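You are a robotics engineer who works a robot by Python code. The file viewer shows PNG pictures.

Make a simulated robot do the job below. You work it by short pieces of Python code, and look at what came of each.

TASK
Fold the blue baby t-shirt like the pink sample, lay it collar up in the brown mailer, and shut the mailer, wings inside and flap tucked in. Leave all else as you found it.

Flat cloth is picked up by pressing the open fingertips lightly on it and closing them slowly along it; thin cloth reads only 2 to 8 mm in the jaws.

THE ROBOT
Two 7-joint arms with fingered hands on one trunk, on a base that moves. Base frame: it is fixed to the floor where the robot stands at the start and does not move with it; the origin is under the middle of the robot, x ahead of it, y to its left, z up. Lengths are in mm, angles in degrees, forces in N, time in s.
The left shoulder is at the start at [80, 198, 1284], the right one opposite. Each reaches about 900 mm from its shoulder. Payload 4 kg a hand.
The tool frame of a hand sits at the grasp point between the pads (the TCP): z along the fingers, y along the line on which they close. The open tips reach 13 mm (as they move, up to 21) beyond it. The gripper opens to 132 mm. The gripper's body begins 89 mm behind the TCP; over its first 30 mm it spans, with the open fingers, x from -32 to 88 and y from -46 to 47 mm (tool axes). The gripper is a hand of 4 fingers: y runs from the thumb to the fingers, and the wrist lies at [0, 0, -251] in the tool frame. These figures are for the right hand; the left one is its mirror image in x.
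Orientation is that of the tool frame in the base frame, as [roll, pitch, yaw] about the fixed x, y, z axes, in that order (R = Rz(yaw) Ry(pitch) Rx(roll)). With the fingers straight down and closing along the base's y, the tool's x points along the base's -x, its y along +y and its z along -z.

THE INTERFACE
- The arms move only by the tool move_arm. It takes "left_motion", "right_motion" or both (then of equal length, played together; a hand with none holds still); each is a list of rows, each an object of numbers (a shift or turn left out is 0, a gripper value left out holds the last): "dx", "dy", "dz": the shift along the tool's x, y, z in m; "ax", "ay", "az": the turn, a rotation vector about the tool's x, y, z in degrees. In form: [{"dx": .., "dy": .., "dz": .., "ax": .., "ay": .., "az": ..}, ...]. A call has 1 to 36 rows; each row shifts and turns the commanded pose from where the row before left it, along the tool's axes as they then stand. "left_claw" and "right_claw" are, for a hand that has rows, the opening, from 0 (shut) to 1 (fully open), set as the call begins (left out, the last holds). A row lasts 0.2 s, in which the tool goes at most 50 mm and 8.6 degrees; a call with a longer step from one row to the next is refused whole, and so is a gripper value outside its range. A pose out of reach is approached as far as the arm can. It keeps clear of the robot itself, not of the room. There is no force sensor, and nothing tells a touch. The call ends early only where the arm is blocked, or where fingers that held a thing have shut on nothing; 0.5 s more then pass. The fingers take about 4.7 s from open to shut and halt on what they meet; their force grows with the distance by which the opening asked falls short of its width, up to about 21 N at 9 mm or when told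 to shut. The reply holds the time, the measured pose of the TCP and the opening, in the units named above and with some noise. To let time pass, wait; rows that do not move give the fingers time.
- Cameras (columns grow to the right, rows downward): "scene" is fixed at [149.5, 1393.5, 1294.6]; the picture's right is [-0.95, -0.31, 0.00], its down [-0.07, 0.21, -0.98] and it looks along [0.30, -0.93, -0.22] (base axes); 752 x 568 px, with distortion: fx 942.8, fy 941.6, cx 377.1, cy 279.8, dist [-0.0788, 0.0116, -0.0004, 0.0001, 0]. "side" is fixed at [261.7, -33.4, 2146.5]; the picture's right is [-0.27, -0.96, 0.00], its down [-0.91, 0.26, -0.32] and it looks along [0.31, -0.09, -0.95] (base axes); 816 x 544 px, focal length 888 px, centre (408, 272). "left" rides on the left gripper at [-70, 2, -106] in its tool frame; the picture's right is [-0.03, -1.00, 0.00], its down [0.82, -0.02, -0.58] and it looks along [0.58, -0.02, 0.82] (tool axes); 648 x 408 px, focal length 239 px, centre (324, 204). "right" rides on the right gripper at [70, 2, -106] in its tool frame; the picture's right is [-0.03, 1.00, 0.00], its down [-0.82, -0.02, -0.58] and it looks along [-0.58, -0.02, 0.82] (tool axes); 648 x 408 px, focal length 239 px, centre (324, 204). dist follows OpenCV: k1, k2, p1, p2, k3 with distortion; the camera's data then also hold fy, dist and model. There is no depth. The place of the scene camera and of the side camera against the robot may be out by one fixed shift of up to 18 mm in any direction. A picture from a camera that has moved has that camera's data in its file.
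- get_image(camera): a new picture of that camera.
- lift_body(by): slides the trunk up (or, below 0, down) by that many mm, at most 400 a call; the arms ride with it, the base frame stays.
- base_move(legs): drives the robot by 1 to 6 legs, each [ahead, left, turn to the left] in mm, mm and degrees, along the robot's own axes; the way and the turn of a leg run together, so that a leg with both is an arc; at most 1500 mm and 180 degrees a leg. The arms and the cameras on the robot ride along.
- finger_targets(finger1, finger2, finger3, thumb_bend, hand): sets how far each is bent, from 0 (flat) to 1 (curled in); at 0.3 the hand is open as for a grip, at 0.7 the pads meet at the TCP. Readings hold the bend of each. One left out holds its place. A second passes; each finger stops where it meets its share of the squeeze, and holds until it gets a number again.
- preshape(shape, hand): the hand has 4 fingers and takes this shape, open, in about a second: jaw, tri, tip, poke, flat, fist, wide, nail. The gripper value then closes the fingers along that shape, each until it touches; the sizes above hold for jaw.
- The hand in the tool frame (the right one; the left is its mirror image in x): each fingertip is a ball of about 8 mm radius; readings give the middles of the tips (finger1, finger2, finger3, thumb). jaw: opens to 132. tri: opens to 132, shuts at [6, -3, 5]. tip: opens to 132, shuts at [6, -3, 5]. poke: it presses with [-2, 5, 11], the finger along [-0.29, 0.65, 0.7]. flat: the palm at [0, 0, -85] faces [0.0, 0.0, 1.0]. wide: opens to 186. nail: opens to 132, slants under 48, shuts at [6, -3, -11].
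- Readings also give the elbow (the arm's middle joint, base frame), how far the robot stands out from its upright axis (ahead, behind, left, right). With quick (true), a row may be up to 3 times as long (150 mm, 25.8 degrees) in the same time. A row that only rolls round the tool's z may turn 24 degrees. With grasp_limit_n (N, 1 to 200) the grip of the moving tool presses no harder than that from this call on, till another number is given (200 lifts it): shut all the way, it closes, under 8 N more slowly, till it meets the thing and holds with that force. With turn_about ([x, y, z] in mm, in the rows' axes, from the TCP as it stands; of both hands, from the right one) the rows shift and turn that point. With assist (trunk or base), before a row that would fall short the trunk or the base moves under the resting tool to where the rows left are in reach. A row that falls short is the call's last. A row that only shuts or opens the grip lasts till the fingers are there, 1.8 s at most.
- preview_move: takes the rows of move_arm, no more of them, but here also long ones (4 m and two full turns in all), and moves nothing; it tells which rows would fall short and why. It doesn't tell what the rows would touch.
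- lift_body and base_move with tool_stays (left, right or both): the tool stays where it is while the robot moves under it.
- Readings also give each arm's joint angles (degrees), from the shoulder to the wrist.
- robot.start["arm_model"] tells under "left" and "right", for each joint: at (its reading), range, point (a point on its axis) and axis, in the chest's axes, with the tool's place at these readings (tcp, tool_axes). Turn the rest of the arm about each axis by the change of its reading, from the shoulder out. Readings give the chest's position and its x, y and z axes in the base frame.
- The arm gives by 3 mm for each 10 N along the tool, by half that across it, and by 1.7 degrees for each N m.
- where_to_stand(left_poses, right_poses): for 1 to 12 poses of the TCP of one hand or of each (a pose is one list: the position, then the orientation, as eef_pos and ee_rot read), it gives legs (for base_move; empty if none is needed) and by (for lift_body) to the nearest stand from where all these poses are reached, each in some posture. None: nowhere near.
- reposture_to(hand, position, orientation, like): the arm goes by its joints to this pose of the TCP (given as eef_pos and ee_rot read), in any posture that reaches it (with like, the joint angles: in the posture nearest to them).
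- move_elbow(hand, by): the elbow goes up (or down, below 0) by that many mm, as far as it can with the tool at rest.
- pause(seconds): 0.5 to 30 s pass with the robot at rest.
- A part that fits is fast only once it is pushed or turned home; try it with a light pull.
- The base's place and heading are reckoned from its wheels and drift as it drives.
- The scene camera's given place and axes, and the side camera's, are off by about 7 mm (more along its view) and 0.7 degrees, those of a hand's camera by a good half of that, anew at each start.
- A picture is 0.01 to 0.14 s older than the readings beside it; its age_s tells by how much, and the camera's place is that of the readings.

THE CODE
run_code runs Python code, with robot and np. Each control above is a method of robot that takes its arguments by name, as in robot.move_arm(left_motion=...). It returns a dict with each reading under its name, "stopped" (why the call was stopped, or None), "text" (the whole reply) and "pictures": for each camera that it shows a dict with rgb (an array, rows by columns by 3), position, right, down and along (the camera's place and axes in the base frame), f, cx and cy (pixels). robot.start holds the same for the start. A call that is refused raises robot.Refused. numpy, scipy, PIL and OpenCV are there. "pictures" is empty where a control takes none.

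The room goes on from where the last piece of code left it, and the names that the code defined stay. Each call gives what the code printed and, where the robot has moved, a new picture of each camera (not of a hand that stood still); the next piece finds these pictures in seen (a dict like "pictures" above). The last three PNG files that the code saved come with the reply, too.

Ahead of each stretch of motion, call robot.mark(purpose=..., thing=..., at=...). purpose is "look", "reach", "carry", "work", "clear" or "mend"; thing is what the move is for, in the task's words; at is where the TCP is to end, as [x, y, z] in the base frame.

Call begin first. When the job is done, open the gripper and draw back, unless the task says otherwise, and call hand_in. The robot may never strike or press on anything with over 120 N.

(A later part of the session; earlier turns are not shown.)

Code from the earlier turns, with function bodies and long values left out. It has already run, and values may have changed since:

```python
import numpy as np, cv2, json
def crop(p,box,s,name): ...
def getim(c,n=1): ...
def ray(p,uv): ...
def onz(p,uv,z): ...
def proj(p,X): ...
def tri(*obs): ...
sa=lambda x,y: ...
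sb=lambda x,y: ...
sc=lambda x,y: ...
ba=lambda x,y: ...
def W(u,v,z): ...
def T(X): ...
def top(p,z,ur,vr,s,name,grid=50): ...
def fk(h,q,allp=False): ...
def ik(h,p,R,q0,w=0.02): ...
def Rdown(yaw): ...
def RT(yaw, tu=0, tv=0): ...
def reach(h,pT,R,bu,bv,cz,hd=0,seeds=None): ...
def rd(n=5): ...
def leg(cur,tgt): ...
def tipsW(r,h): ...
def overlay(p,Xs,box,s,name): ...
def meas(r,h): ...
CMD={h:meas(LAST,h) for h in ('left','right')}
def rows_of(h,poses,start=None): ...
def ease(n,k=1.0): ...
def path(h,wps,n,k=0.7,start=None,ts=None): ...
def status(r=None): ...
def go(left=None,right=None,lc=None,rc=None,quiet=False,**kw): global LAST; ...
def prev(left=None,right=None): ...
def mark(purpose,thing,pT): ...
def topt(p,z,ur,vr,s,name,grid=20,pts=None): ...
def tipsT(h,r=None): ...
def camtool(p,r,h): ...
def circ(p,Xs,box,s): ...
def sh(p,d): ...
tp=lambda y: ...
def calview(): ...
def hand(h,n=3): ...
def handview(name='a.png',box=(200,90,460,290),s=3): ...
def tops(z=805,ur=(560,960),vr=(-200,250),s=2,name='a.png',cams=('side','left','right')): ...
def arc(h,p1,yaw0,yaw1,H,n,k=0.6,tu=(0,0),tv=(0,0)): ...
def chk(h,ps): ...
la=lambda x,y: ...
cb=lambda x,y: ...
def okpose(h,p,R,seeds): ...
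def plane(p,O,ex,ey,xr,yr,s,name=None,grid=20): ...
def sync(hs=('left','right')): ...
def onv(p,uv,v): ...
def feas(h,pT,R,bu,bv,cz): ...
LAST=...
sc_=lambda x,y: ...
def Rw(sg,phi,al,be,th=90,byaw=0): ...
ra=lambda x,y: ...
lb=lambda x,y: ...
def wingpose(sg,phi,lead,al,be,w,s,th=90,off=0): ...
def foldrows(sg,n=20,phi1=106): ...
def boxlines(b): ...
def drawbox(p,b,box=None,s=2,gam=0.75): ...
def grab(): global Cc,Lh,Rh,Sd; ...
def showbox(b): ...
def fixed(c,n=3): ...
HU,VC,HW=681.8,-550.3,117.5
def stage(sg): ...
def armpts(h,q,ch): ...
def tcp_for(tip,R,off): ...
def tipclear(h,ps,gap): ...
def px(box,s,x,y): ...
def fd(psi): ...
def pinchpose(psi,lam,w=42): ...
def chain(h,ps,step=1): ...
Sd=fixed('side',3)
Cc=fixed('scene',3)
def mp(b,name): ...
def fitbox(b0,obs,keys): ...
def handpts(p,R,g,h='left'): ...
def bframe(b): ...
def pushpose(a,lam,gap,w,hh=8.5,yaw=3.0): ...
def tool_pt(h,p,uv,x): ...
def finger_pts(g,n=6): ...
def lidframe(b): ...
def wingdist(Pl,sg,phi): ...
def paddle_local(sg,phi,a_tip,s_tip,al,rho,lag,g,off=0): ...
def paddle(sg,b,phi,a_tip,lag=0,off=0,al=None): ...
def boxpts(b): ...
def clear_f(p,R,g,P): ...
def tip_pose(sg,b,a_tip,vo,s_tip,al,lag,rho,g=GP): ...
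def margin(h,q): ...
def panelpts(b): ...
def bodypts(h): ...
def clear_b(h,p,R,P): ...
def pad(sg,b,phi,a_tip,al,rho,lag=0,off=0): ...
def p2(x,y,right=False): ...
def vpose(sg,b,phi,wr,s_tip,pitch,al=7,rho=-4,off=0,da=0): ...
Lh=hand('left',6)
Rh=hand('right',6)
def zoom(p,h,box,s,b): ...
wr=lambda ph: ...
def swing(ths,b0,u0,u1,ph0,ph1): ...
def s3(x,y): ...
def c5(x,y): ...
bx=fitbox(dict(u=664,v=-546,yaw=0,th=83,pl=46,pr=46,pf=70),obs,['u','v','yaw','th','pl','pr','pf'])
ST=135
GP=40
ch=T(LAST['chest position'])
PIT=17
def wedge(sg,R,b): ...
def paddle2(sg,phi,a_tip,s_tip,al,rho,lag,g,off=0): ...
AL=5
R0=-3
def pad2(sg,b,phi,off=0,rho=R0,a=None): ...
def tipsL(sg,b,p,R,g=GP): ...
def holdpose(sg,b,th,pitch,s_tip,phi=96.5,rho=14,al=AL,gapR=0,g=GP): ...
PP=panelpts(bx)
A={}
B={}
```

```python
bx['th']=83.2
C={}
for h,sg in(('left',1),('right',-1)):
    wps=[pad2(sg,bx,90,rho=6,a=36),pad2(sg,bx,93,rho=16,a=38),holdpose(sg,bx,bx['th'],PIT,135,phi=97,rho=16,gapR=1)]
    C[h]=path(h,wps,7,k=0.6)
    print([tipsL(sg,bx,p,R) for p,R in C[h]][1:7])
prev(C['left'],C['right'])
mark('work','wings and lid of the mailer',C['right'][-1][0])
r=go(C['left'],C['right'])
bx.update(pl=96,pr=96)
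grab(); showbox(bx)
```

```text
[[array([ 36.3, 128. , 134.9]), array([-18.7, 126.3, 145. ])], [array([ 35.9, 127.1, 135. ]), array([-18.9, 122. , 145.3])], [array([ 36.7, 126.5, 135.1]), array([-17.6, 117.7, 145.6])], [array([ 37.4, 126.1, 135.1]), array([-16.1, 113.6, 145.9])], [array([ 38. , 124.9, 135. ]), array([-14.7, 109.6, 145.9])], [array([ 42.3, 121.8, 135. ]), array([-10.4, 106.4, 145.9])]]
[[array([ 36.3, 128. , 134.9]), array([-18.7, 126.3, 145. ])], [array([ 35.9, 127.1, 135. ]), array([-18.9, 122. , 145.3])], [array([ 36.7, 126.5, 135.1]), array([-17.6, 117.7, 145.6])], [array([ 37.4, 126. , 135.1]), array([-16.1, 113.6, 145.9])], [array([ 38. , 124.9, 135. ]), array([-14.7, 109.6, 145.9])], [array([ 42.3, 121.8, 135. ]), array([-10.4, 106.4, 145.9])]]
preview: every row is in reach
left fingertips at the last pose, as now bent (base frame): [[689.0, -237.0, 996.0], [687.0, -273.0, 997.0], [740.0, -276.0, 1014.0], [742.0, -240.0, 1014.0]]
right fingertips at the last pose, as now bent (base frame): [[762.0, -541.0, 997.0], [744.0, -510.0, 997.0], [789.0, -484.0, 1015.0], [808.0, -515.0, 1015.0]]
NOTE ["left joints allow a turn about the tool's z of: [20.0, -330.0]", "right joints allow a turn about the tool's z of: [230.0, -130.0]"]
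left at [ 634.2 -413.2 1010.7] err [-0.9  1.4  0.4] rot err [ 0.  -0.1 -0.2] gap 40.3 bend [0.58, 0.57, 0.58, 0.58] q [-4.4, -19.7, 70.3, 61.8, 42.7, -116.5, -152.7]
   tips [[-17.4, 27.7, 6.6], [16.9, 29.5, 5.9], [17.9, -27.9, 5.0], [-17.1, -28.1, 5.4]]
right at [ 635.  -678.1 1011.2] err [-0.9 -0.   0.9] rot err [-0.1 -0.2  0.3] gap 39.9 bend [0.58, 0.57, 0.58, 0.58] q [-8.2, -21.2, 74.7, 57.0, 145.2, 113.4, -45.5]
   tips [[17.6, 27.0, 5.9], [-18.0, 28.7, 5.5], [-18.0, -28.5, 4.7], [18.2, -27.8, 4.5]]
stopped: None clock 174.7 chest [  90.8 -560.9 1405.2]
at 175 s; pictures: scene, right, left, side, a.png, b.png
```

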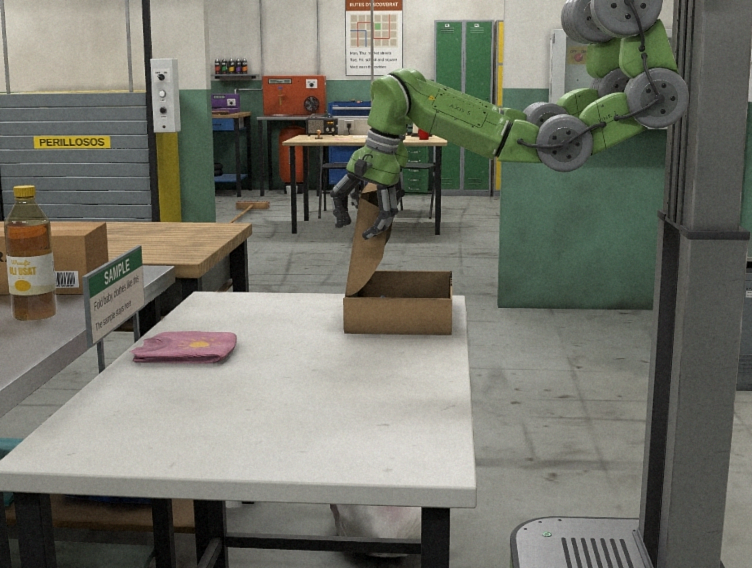

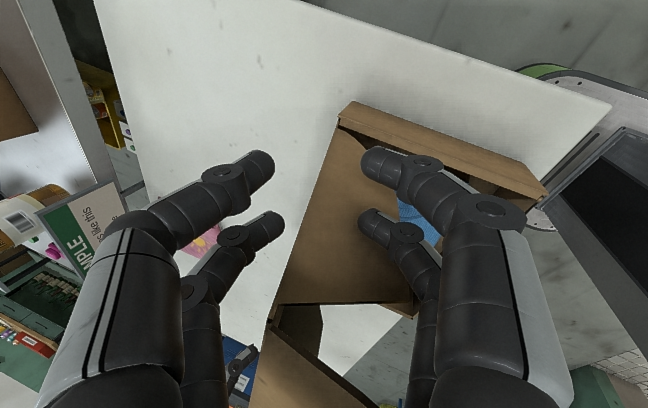

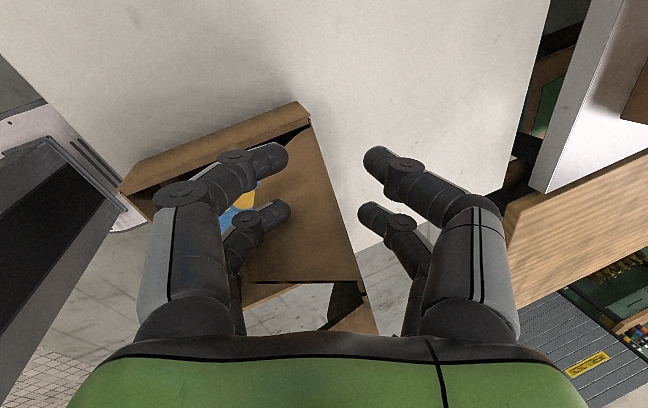

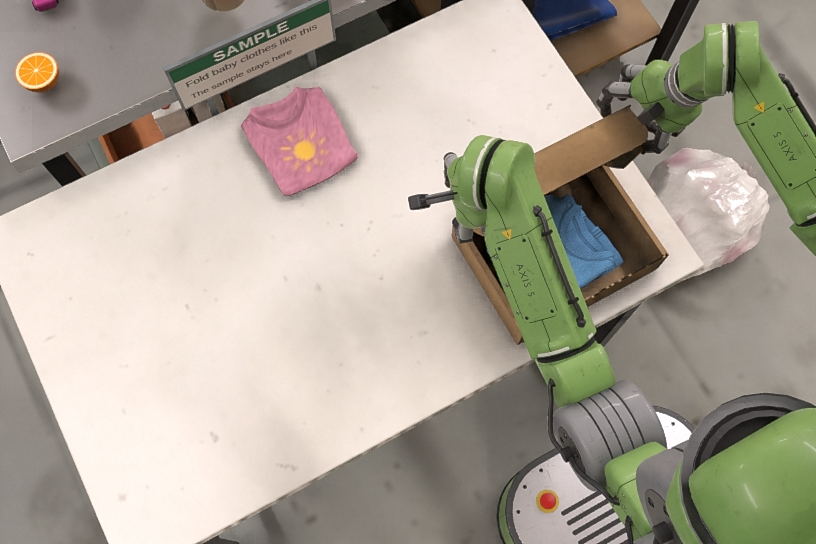

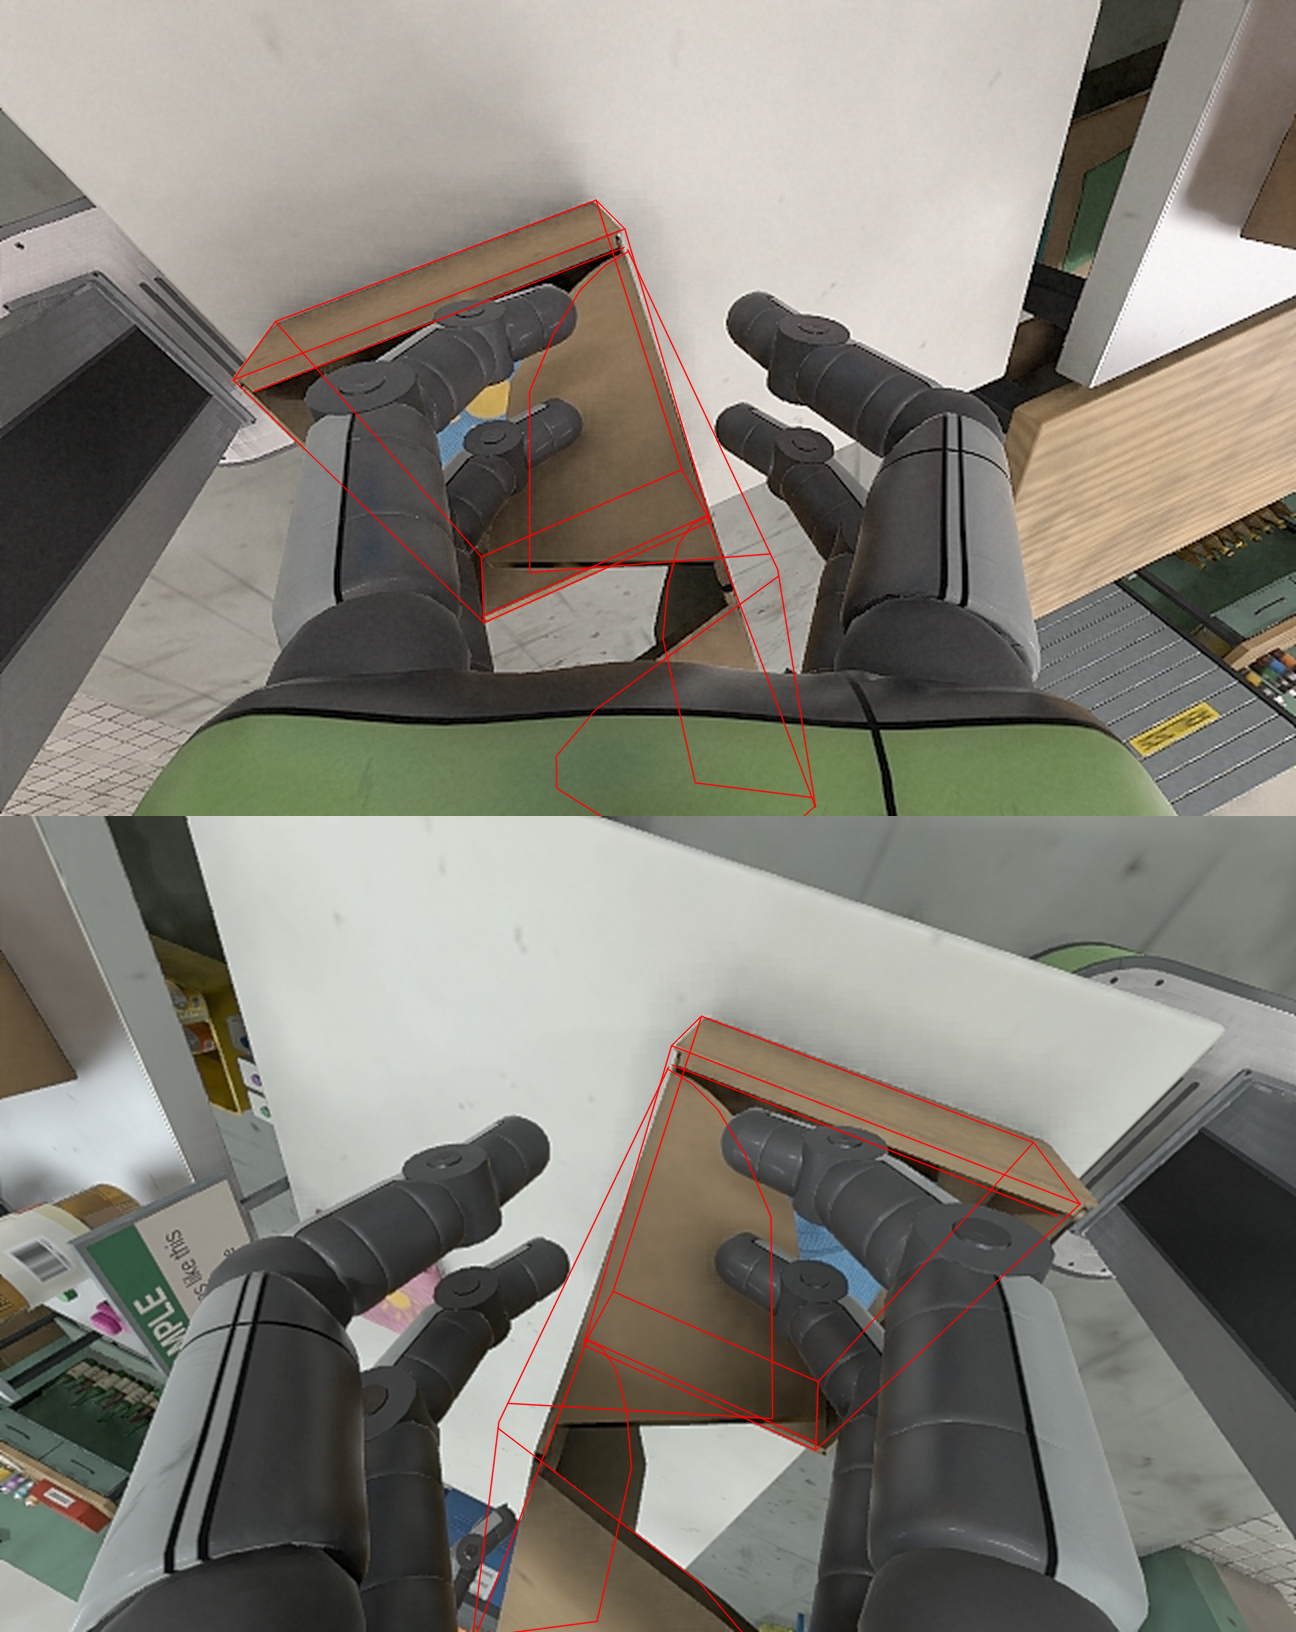

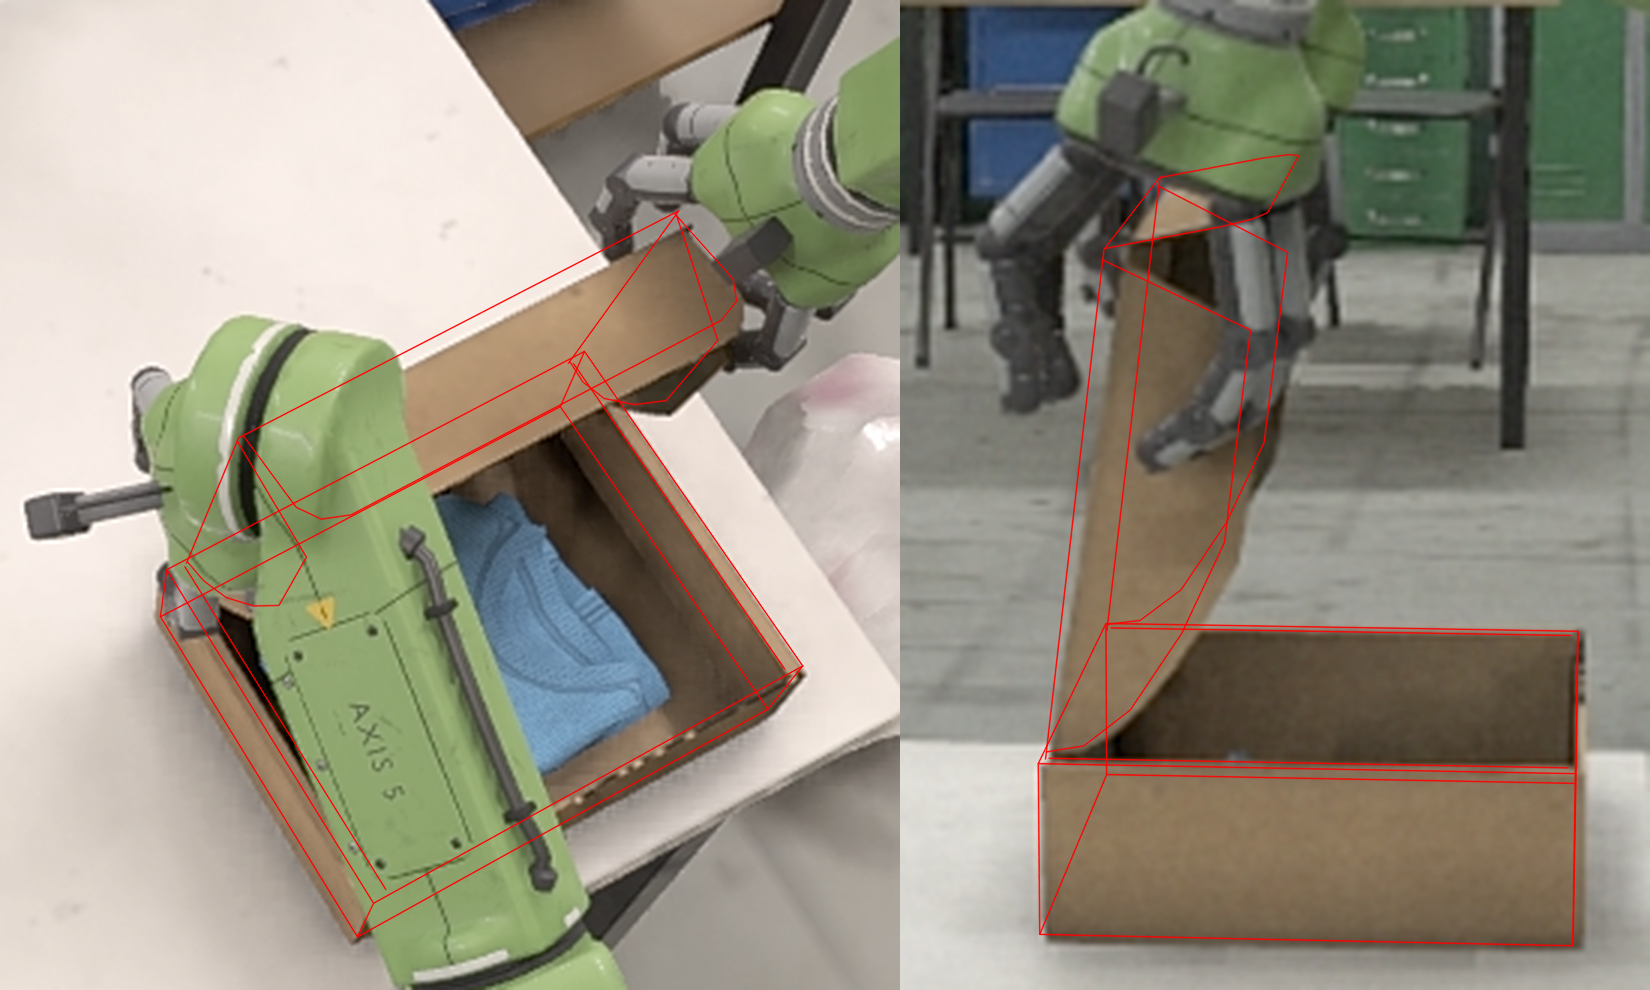

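```python
obs=[(Lh,('wing',1,0,194),p2(724,563)),(Lh,('wing',1,58,174),p2(497,565)),(Lh,('lid',117.5,2),p2(621,252)),(Lh,('box',1.5,128.5,801.5),p2(594,202)),
(Lh,('box',-202.5,128.5,869),p2(236,381)),(Lh,('box',-202.5,-128.5,869),p2(483,620)),
(Rh,('wing',-1,0,194),p2(556,1423,True)),(Rh,('wing',-1,58,174),p2(806,1420,True)),(Rh,('lid',-117.5,2),p2(676,1071,True)),(Rh,('box',1.5,-128.5,801.5),p2(707,1016,True)),
(Rh,('box',-202.5,-128.5,869),p2(1097,1204,True)),(Rh,('box',-202.5,-128.5,801.5),p2(1045,1140,True)),
(Sd,('lid',-117.5,198),s3(688,227)),(Sd,('box',-202.5,-128.5,869),s3(806,673)),(Cc,('lid',117.5,198),c5(1127,243))]
b2=fitbox(bx,obs,['u','v','yaw','th','pl','pr'])
for h,sg in(('left',1),('right',-1)): print(tipsL(sg,b2,*meas(LAST,h)))
showbox(b2)
```

```text
{'u': 662.3, 'v': -546.6, 'yaw': 0.1, 'th': 81.0, 'pl': 92.0, 'pr': 96.1, 'pf': 72.0} res [ 3.4  2.9 -2.4  1.8  2.3  0.6  0.1  0.1 -2.9  0.4 -0.4  2.1 -0.6 -1.9  0.8  1.2 -1.6 -0.6 -0.8  0.7 -5.9  1.2 -3.6  2.2  1.2  0.6  0.1 -0.9  0.8  2.3]
[array([ 36.2, 123.5, 136.7]), array([-16.9, 108.1, 145.6])]
[array([ 35.8, 121.7, 137.1]), array([-17.2, 105.9, 146.1])]
at 175 s; pictures: a.png, b.png
```

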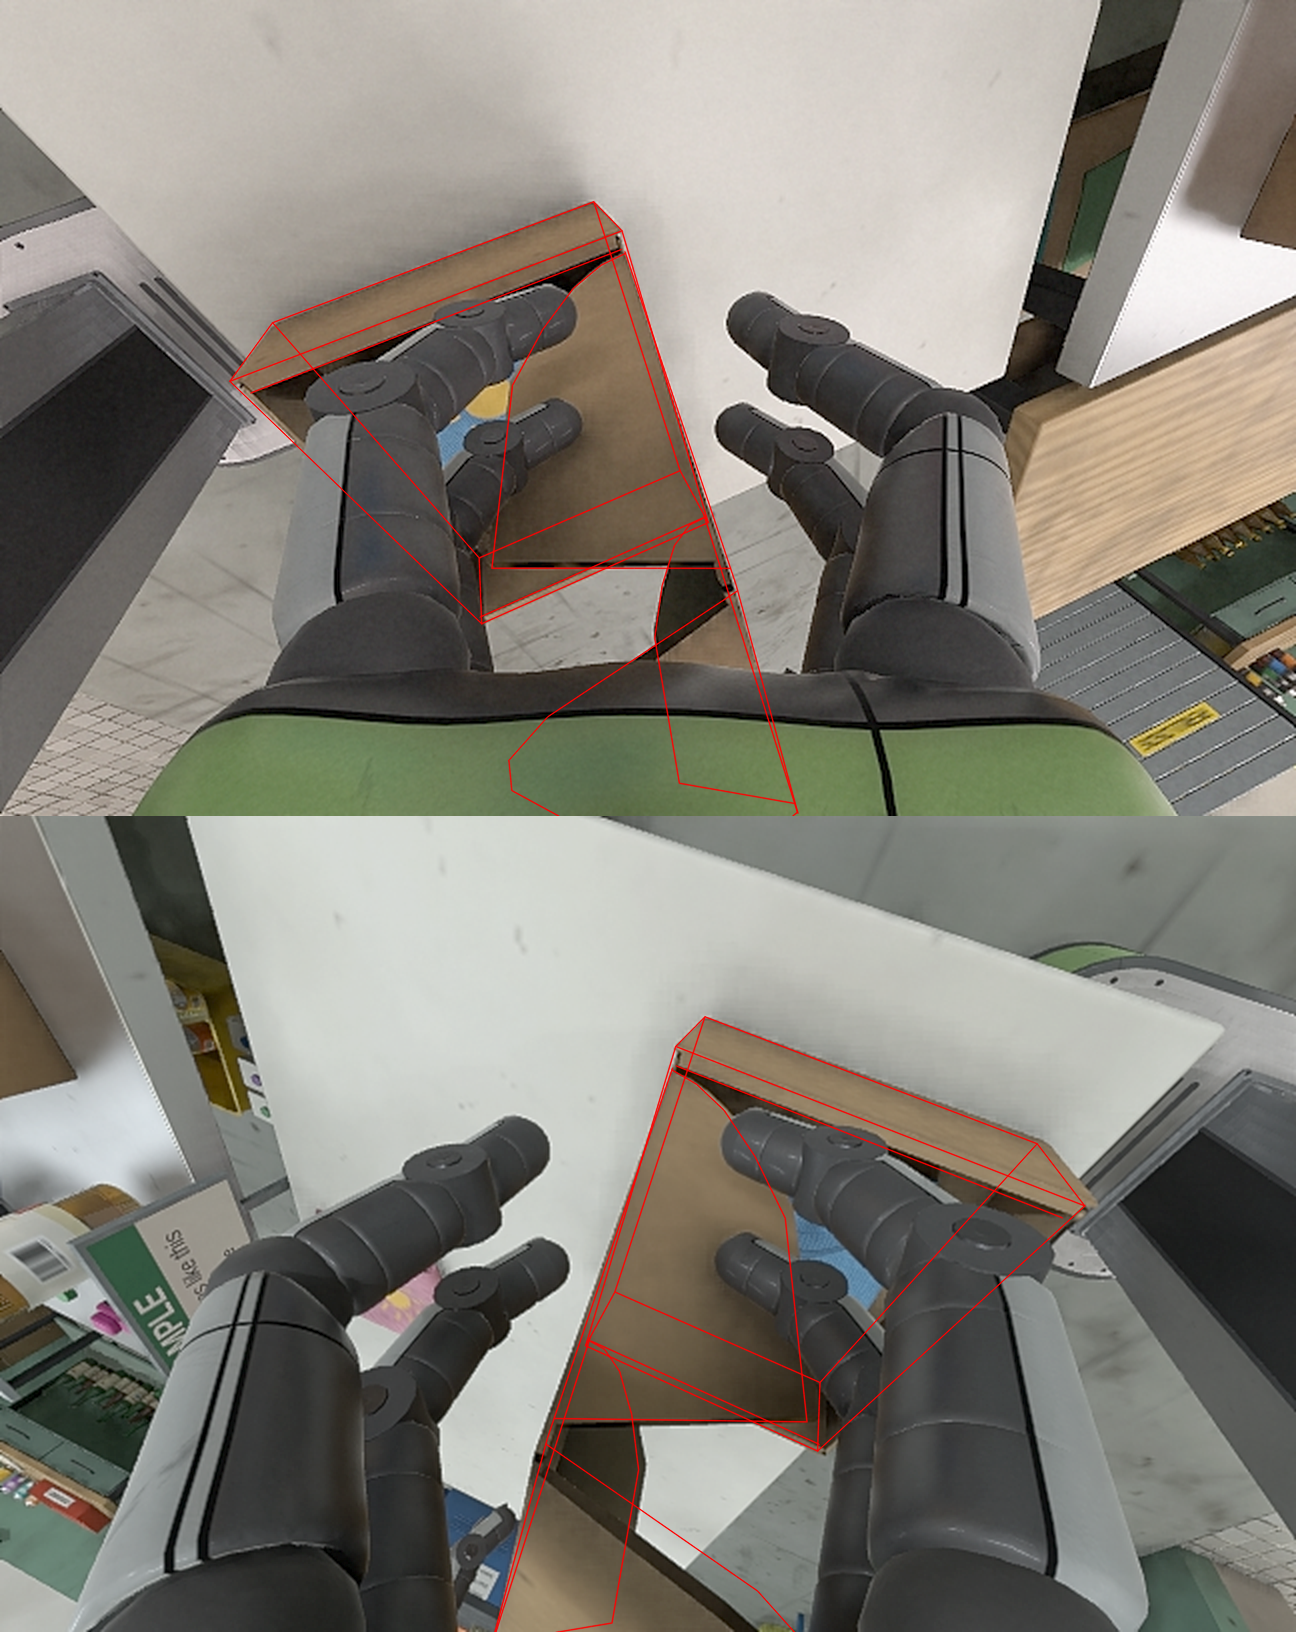

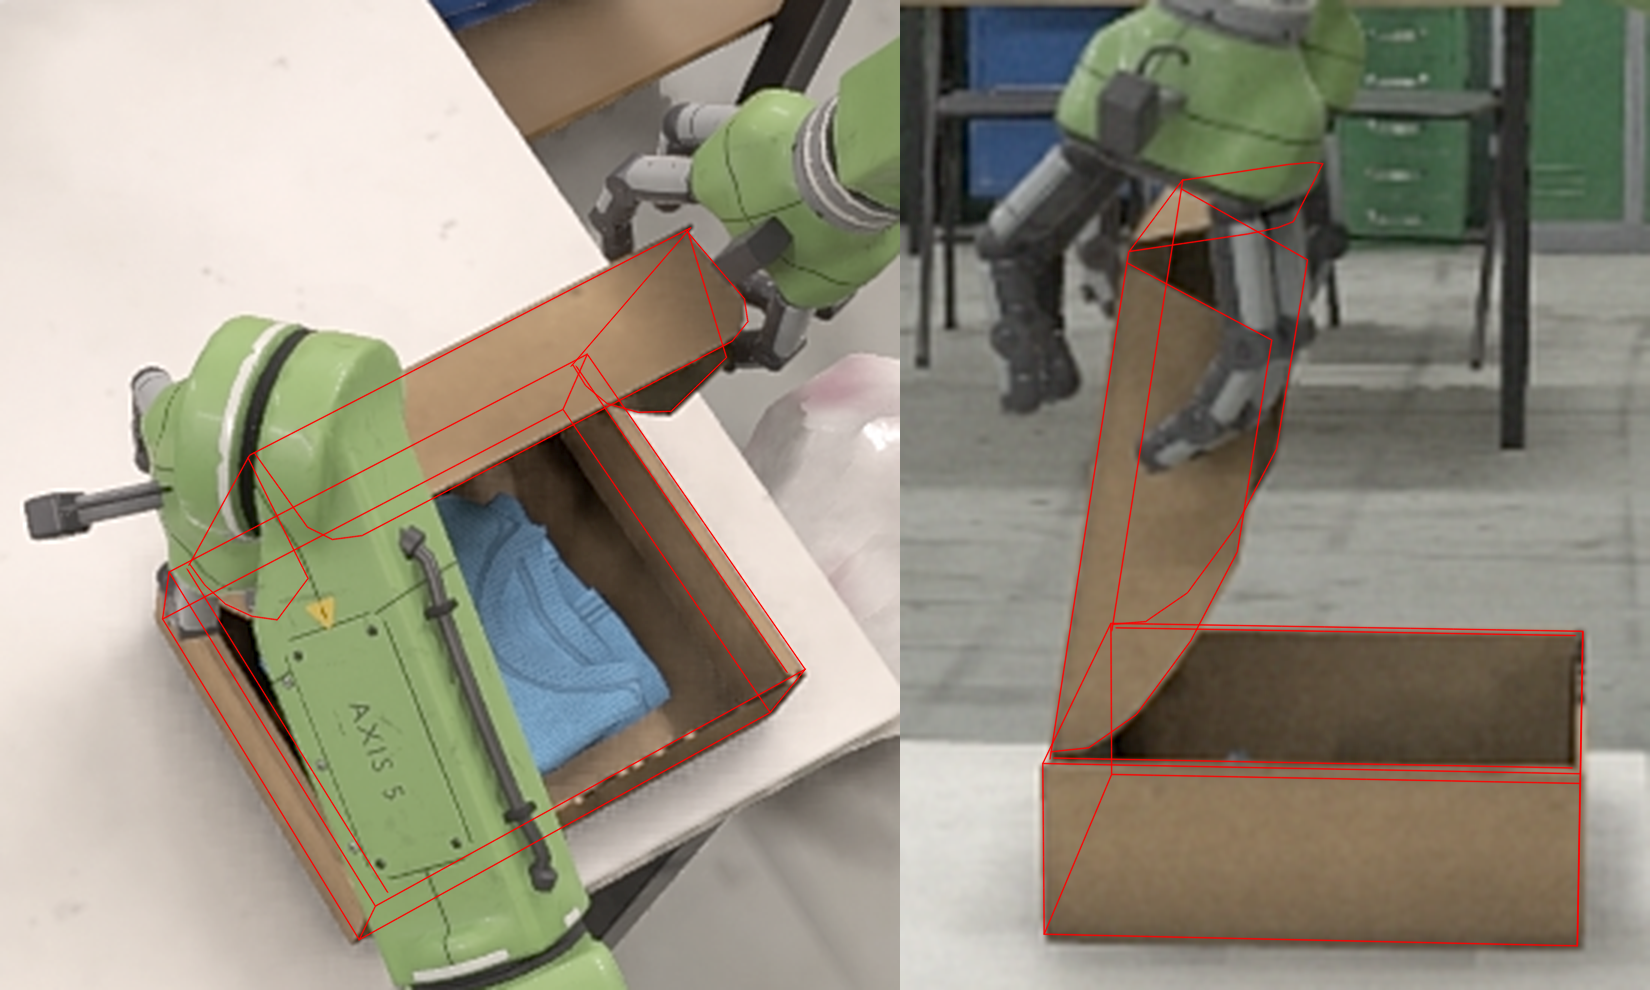

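```python
bx=dict(b2); bx['v']=-546.5
VB={'left':-1.3,'right':0.0}
def carry(h,sg,b,ths,th0=81):
    out=[]
    for th in ths:
        p,R=holdpose(sg,b,th,np.interp(th,[24,40,60,81],[22,20,18,17]),np.interp(th,[24,55,81],[128,133,137]),phi=np.interp(th,[24,45,81],[95,97,98]),rho=16,gapR=np.interp(th,[66,81],[0,7.3]))
        out.append((p+[0,VB[h],0],R))
    return out
ths=81+(55-81)*ease(10,0.6)
D={h:carry(h,sg,bx,ths) for h,sg in(('left',1),('right',-1))}
for h in D: chk(h,D[h]); print(D[h][0][0]-CMD[h][0])
prev(D['left'],D['right'])
mark('work','lid of the mailer',D['right'][-1][0])
r=go(D['left'],D['right'])
bx.update(th=55,pl=96,pr=96)
grab(); showbox(bx)
```

```text
left 10 max step 10.0 max turn 0.2
[-5.3 -1.6 -1.3]
right 10 max step 10.0 max turn 0.2
[-5.7 -0.3 -1.3]
preview: every row is in reach
left fingertips at the last pose, as now bent (base frame): [[636.0, -252.0, 952.0], [633.0, -288.0, 952.0], [687.0, -291.0, 971.0], [689.0, -255.0, 972.0]]
right fingertips at the last pose, as now bent (base frame): [[708.0, -554.0, 952.0], [689.0, -523.0, 952.0], [735.0, -496.0, 971.0], [753.0, -528.0, 972.0]]
NOTE ["left joints allow a turn about the tool's z of: [20.0, -330.0]", "right joints allow a turn about the tool's z of: [220.0, -130.0]"]
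left at [ 579.1 -415.6  967.8] err [-0.7  0.8  1.2] rot err [-0.3 -0.1  0. ] gap 40.3 bend [0.58, 0.58, 0.58, 0.58] q [-5.3, -33.6, 67.3, 74.2, 38.1, -108.0, -156.5]
   tips [[-17.4, 27.7, 6.6], [18.5, 28.9, 5.5], [18.3, -28.8, 5.0], [-17.1, -28.1, 5.4]]
right at [ 579.  -678.4  968. ] err [-1.3 -0.2  1.4] rot err [-0.1  0.3 -0. ] gap 40.6 bend [0.58, 0.58, 0.58, 0.58] q [-9.8, -35.3, 72.0, 69.6, 148.0, 106.1, -40.3]
   tips [[17.6, 27.0, 5.9], [-17.6, 27.4, 5.6], [-18.8, -29.0, 4.4], [18.2, -27.8, 4.5]]
stopped: None clock 177.2 chest [  90.2 -561.  1405.3]
at 177 s; pictures: scene, right, left, side, a.png, b.png
```

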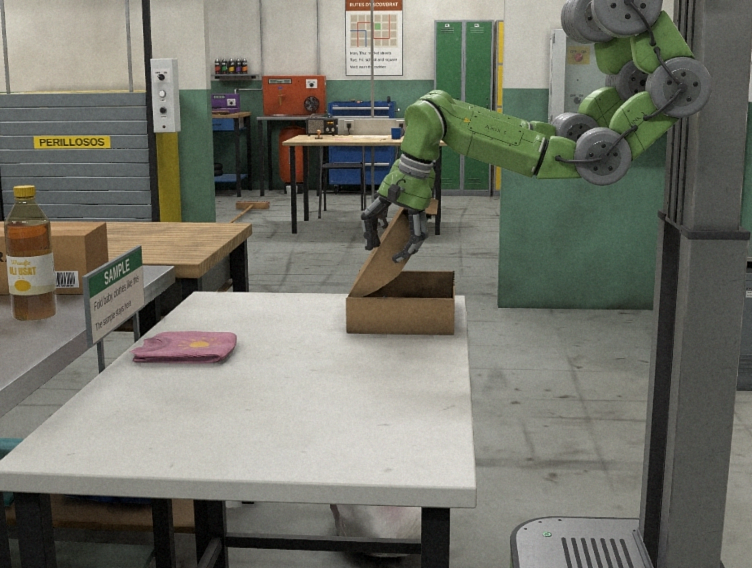

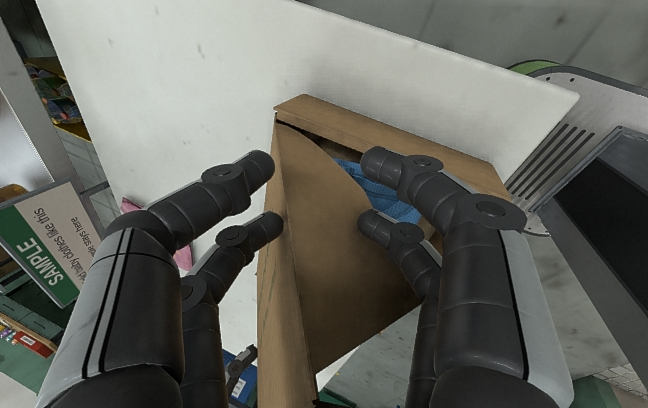

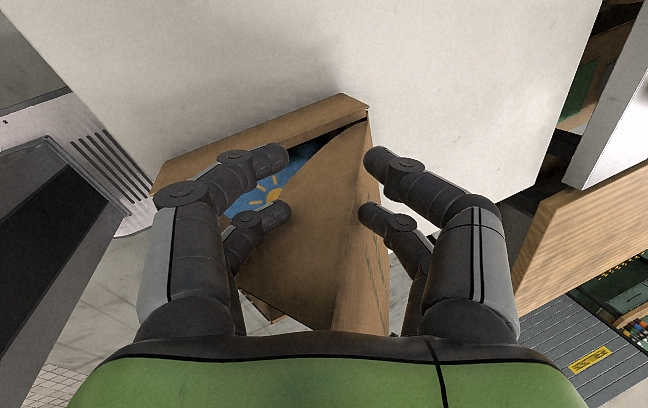

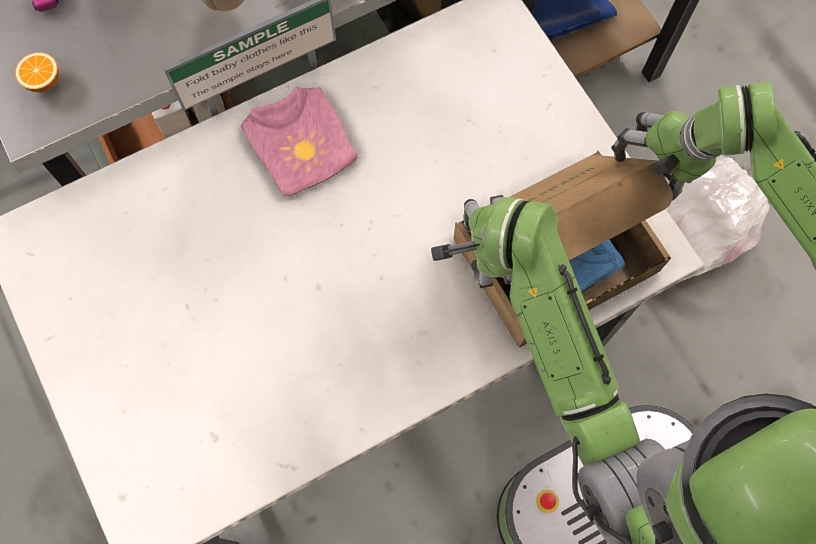

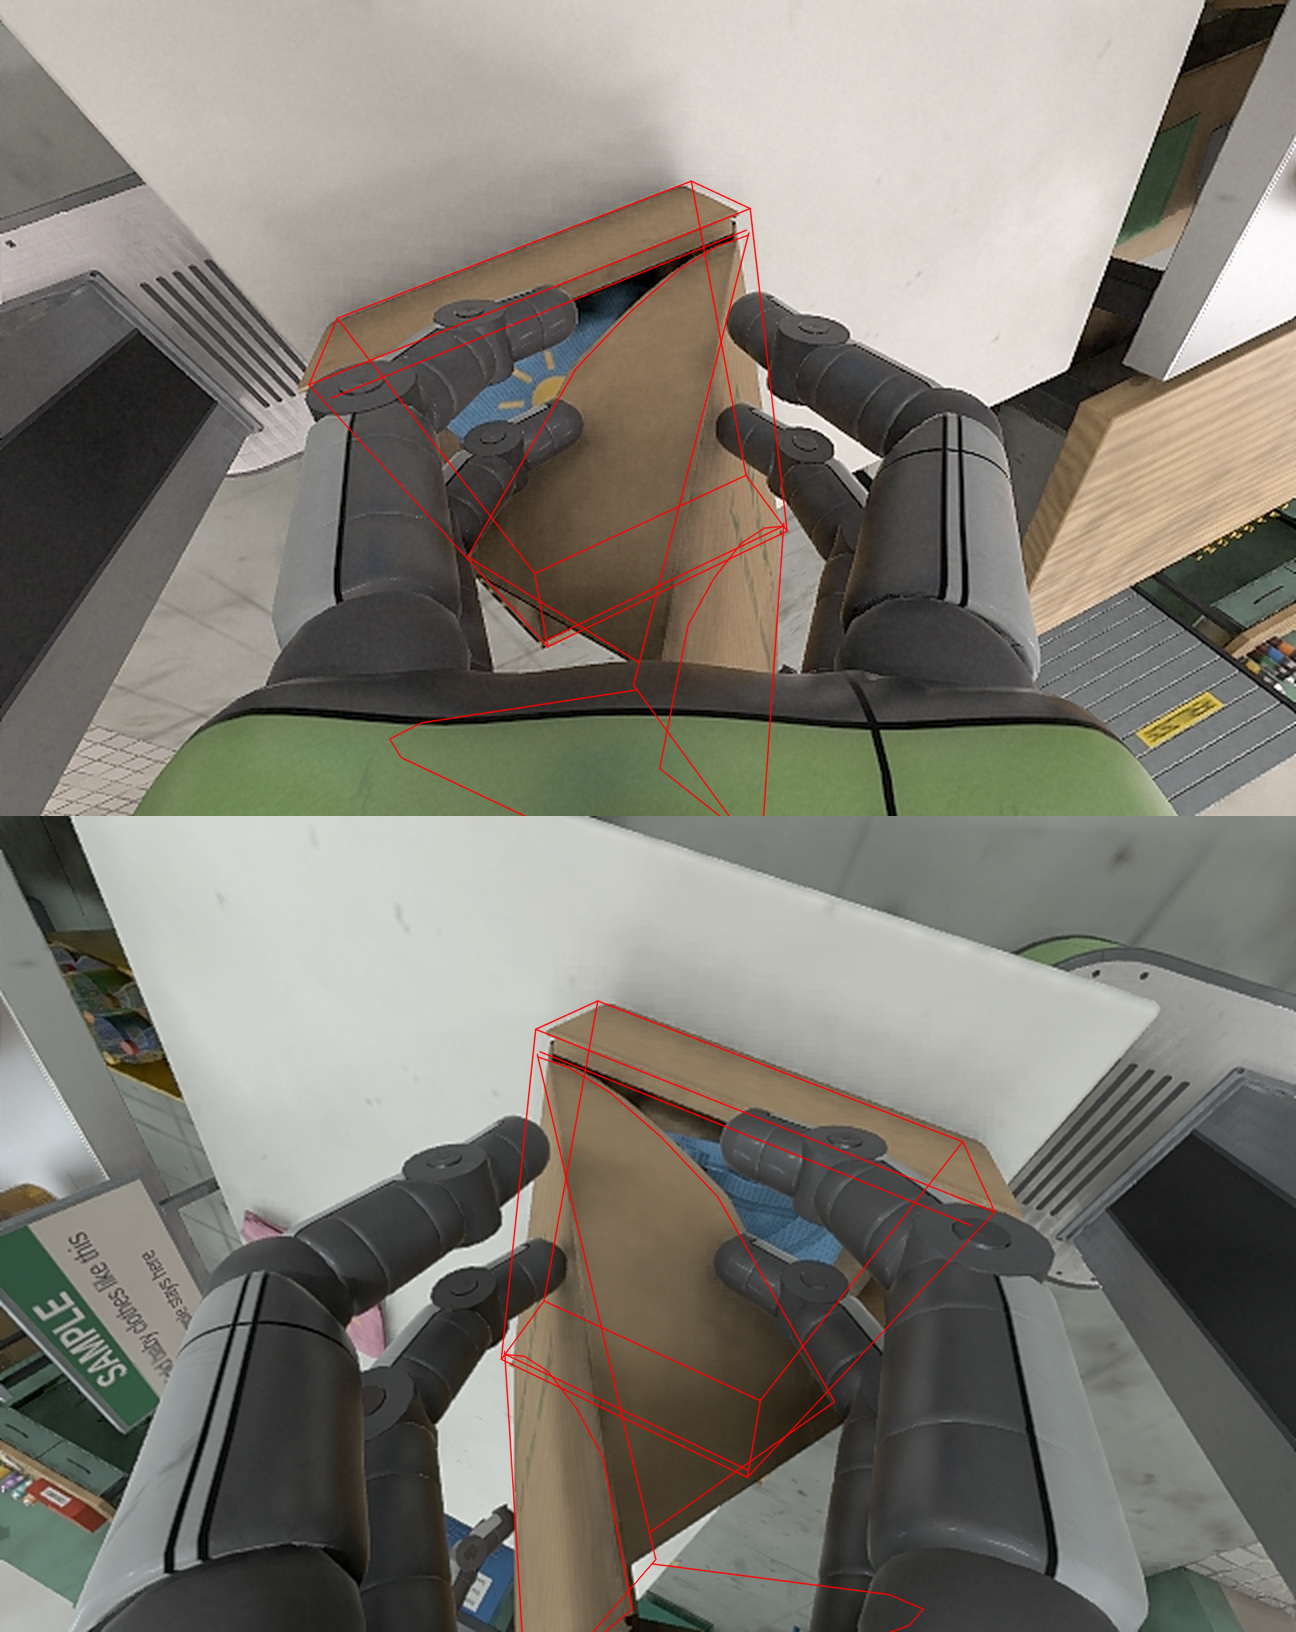

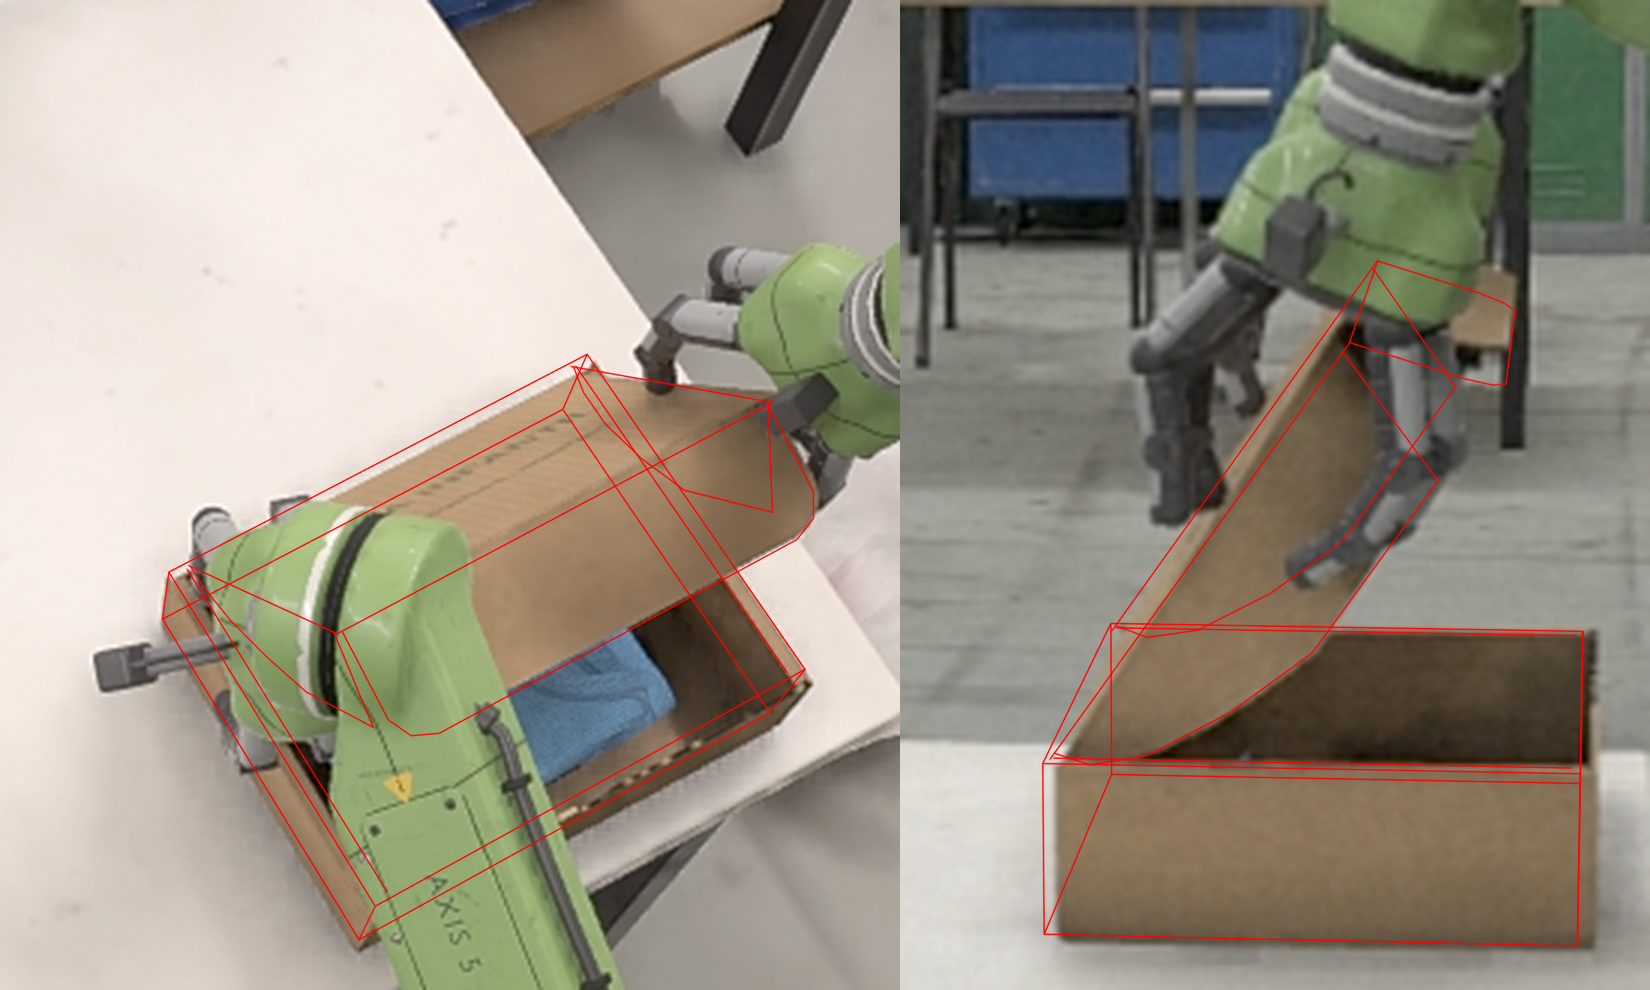

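```python
obs=[(Lh,('lid',117.5,2),p2(735,239)),(Lh,('box',1.5,128.5,801.5),p2(683,186)),(Lh,('box',1.5,128.5,869),p2(739,213)),
(Lh,('box',-202.5,128.5,869),p2(298,388)),(Lh,[('wing',1,0,194),('wing',1,58,174)],p2(600,645)),(Lh,[('wing',1,0,194),('wing',1,58,174)],p2(490,582)),(Lh,[('lid',117.5,2),('lid',117.5,198)],p2(668,630)),(Lh,[('wing',1,58,92),('wing',1,58,174)],p2(565,385)),
(Rh,('lid',-117.5,2),p2(553,1058,True)),(Rh,('box',1.5,-128.5,801.5),p2(608,1005,True)),(Rh,('box',1.5,-128.5,869),p2(549,1035,True)),(Rh,('box',-202.5,-128.5,801.5),p2(979,1143,True)),
(Rh,[('wing',-1,0,194),('wing',-1,58,174)],p2(650,1553,True)),(Rh,[('wing',-1,0,194),('wing',-1,58,174)],p2(830,1428,True)),(Rh,[('lid',-117.5,2),('lid',-117.5,198)],p2(622,1540,True)),(Rh,[('wing',-1,58,92),('wing',-1,58,174)],p2(738,1220,True)),
(Sd,('box',-202.5,-128.5,869),s3(811,682)),(Cc,('box',1.5,128.5,801.5),c5(1059,938))]
b2=fitbox(bx,obs,['u','v','yaw','th','pl','pr'])
for h,sg in(('left',1),('right',-1)): print(tipsL(sg,b2,*meas(LAST,h)))
showbox(b2)
```

```text
{'u': 656.8, 'v': -546.7, 'yaw': -0.2, 'th': 57.9, 'pl': 94.0, 'pr': 92.6, 'pf': 72.0} res [ 2.4 -0.   0.5 -0.5  1.   0.1 -0.8  0.3 -1.  -1.9 -2.4  0.4 -1.5  1.5  0.2 -0.  -0.2 -0.3 -2.5  2.5 -2.2  1.  -1.3 -0.1  0.2 -0.4  0.  -0.3]
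[array([ 45. , 120.6, 129.5]), array([ -7.7, 105.6, 118.2])]
[array([ 44.4, 122.1, 129.5]), array([ -8.1, 106.5, 117.8])]
at 177 s; pictures: a.png, b.png
```

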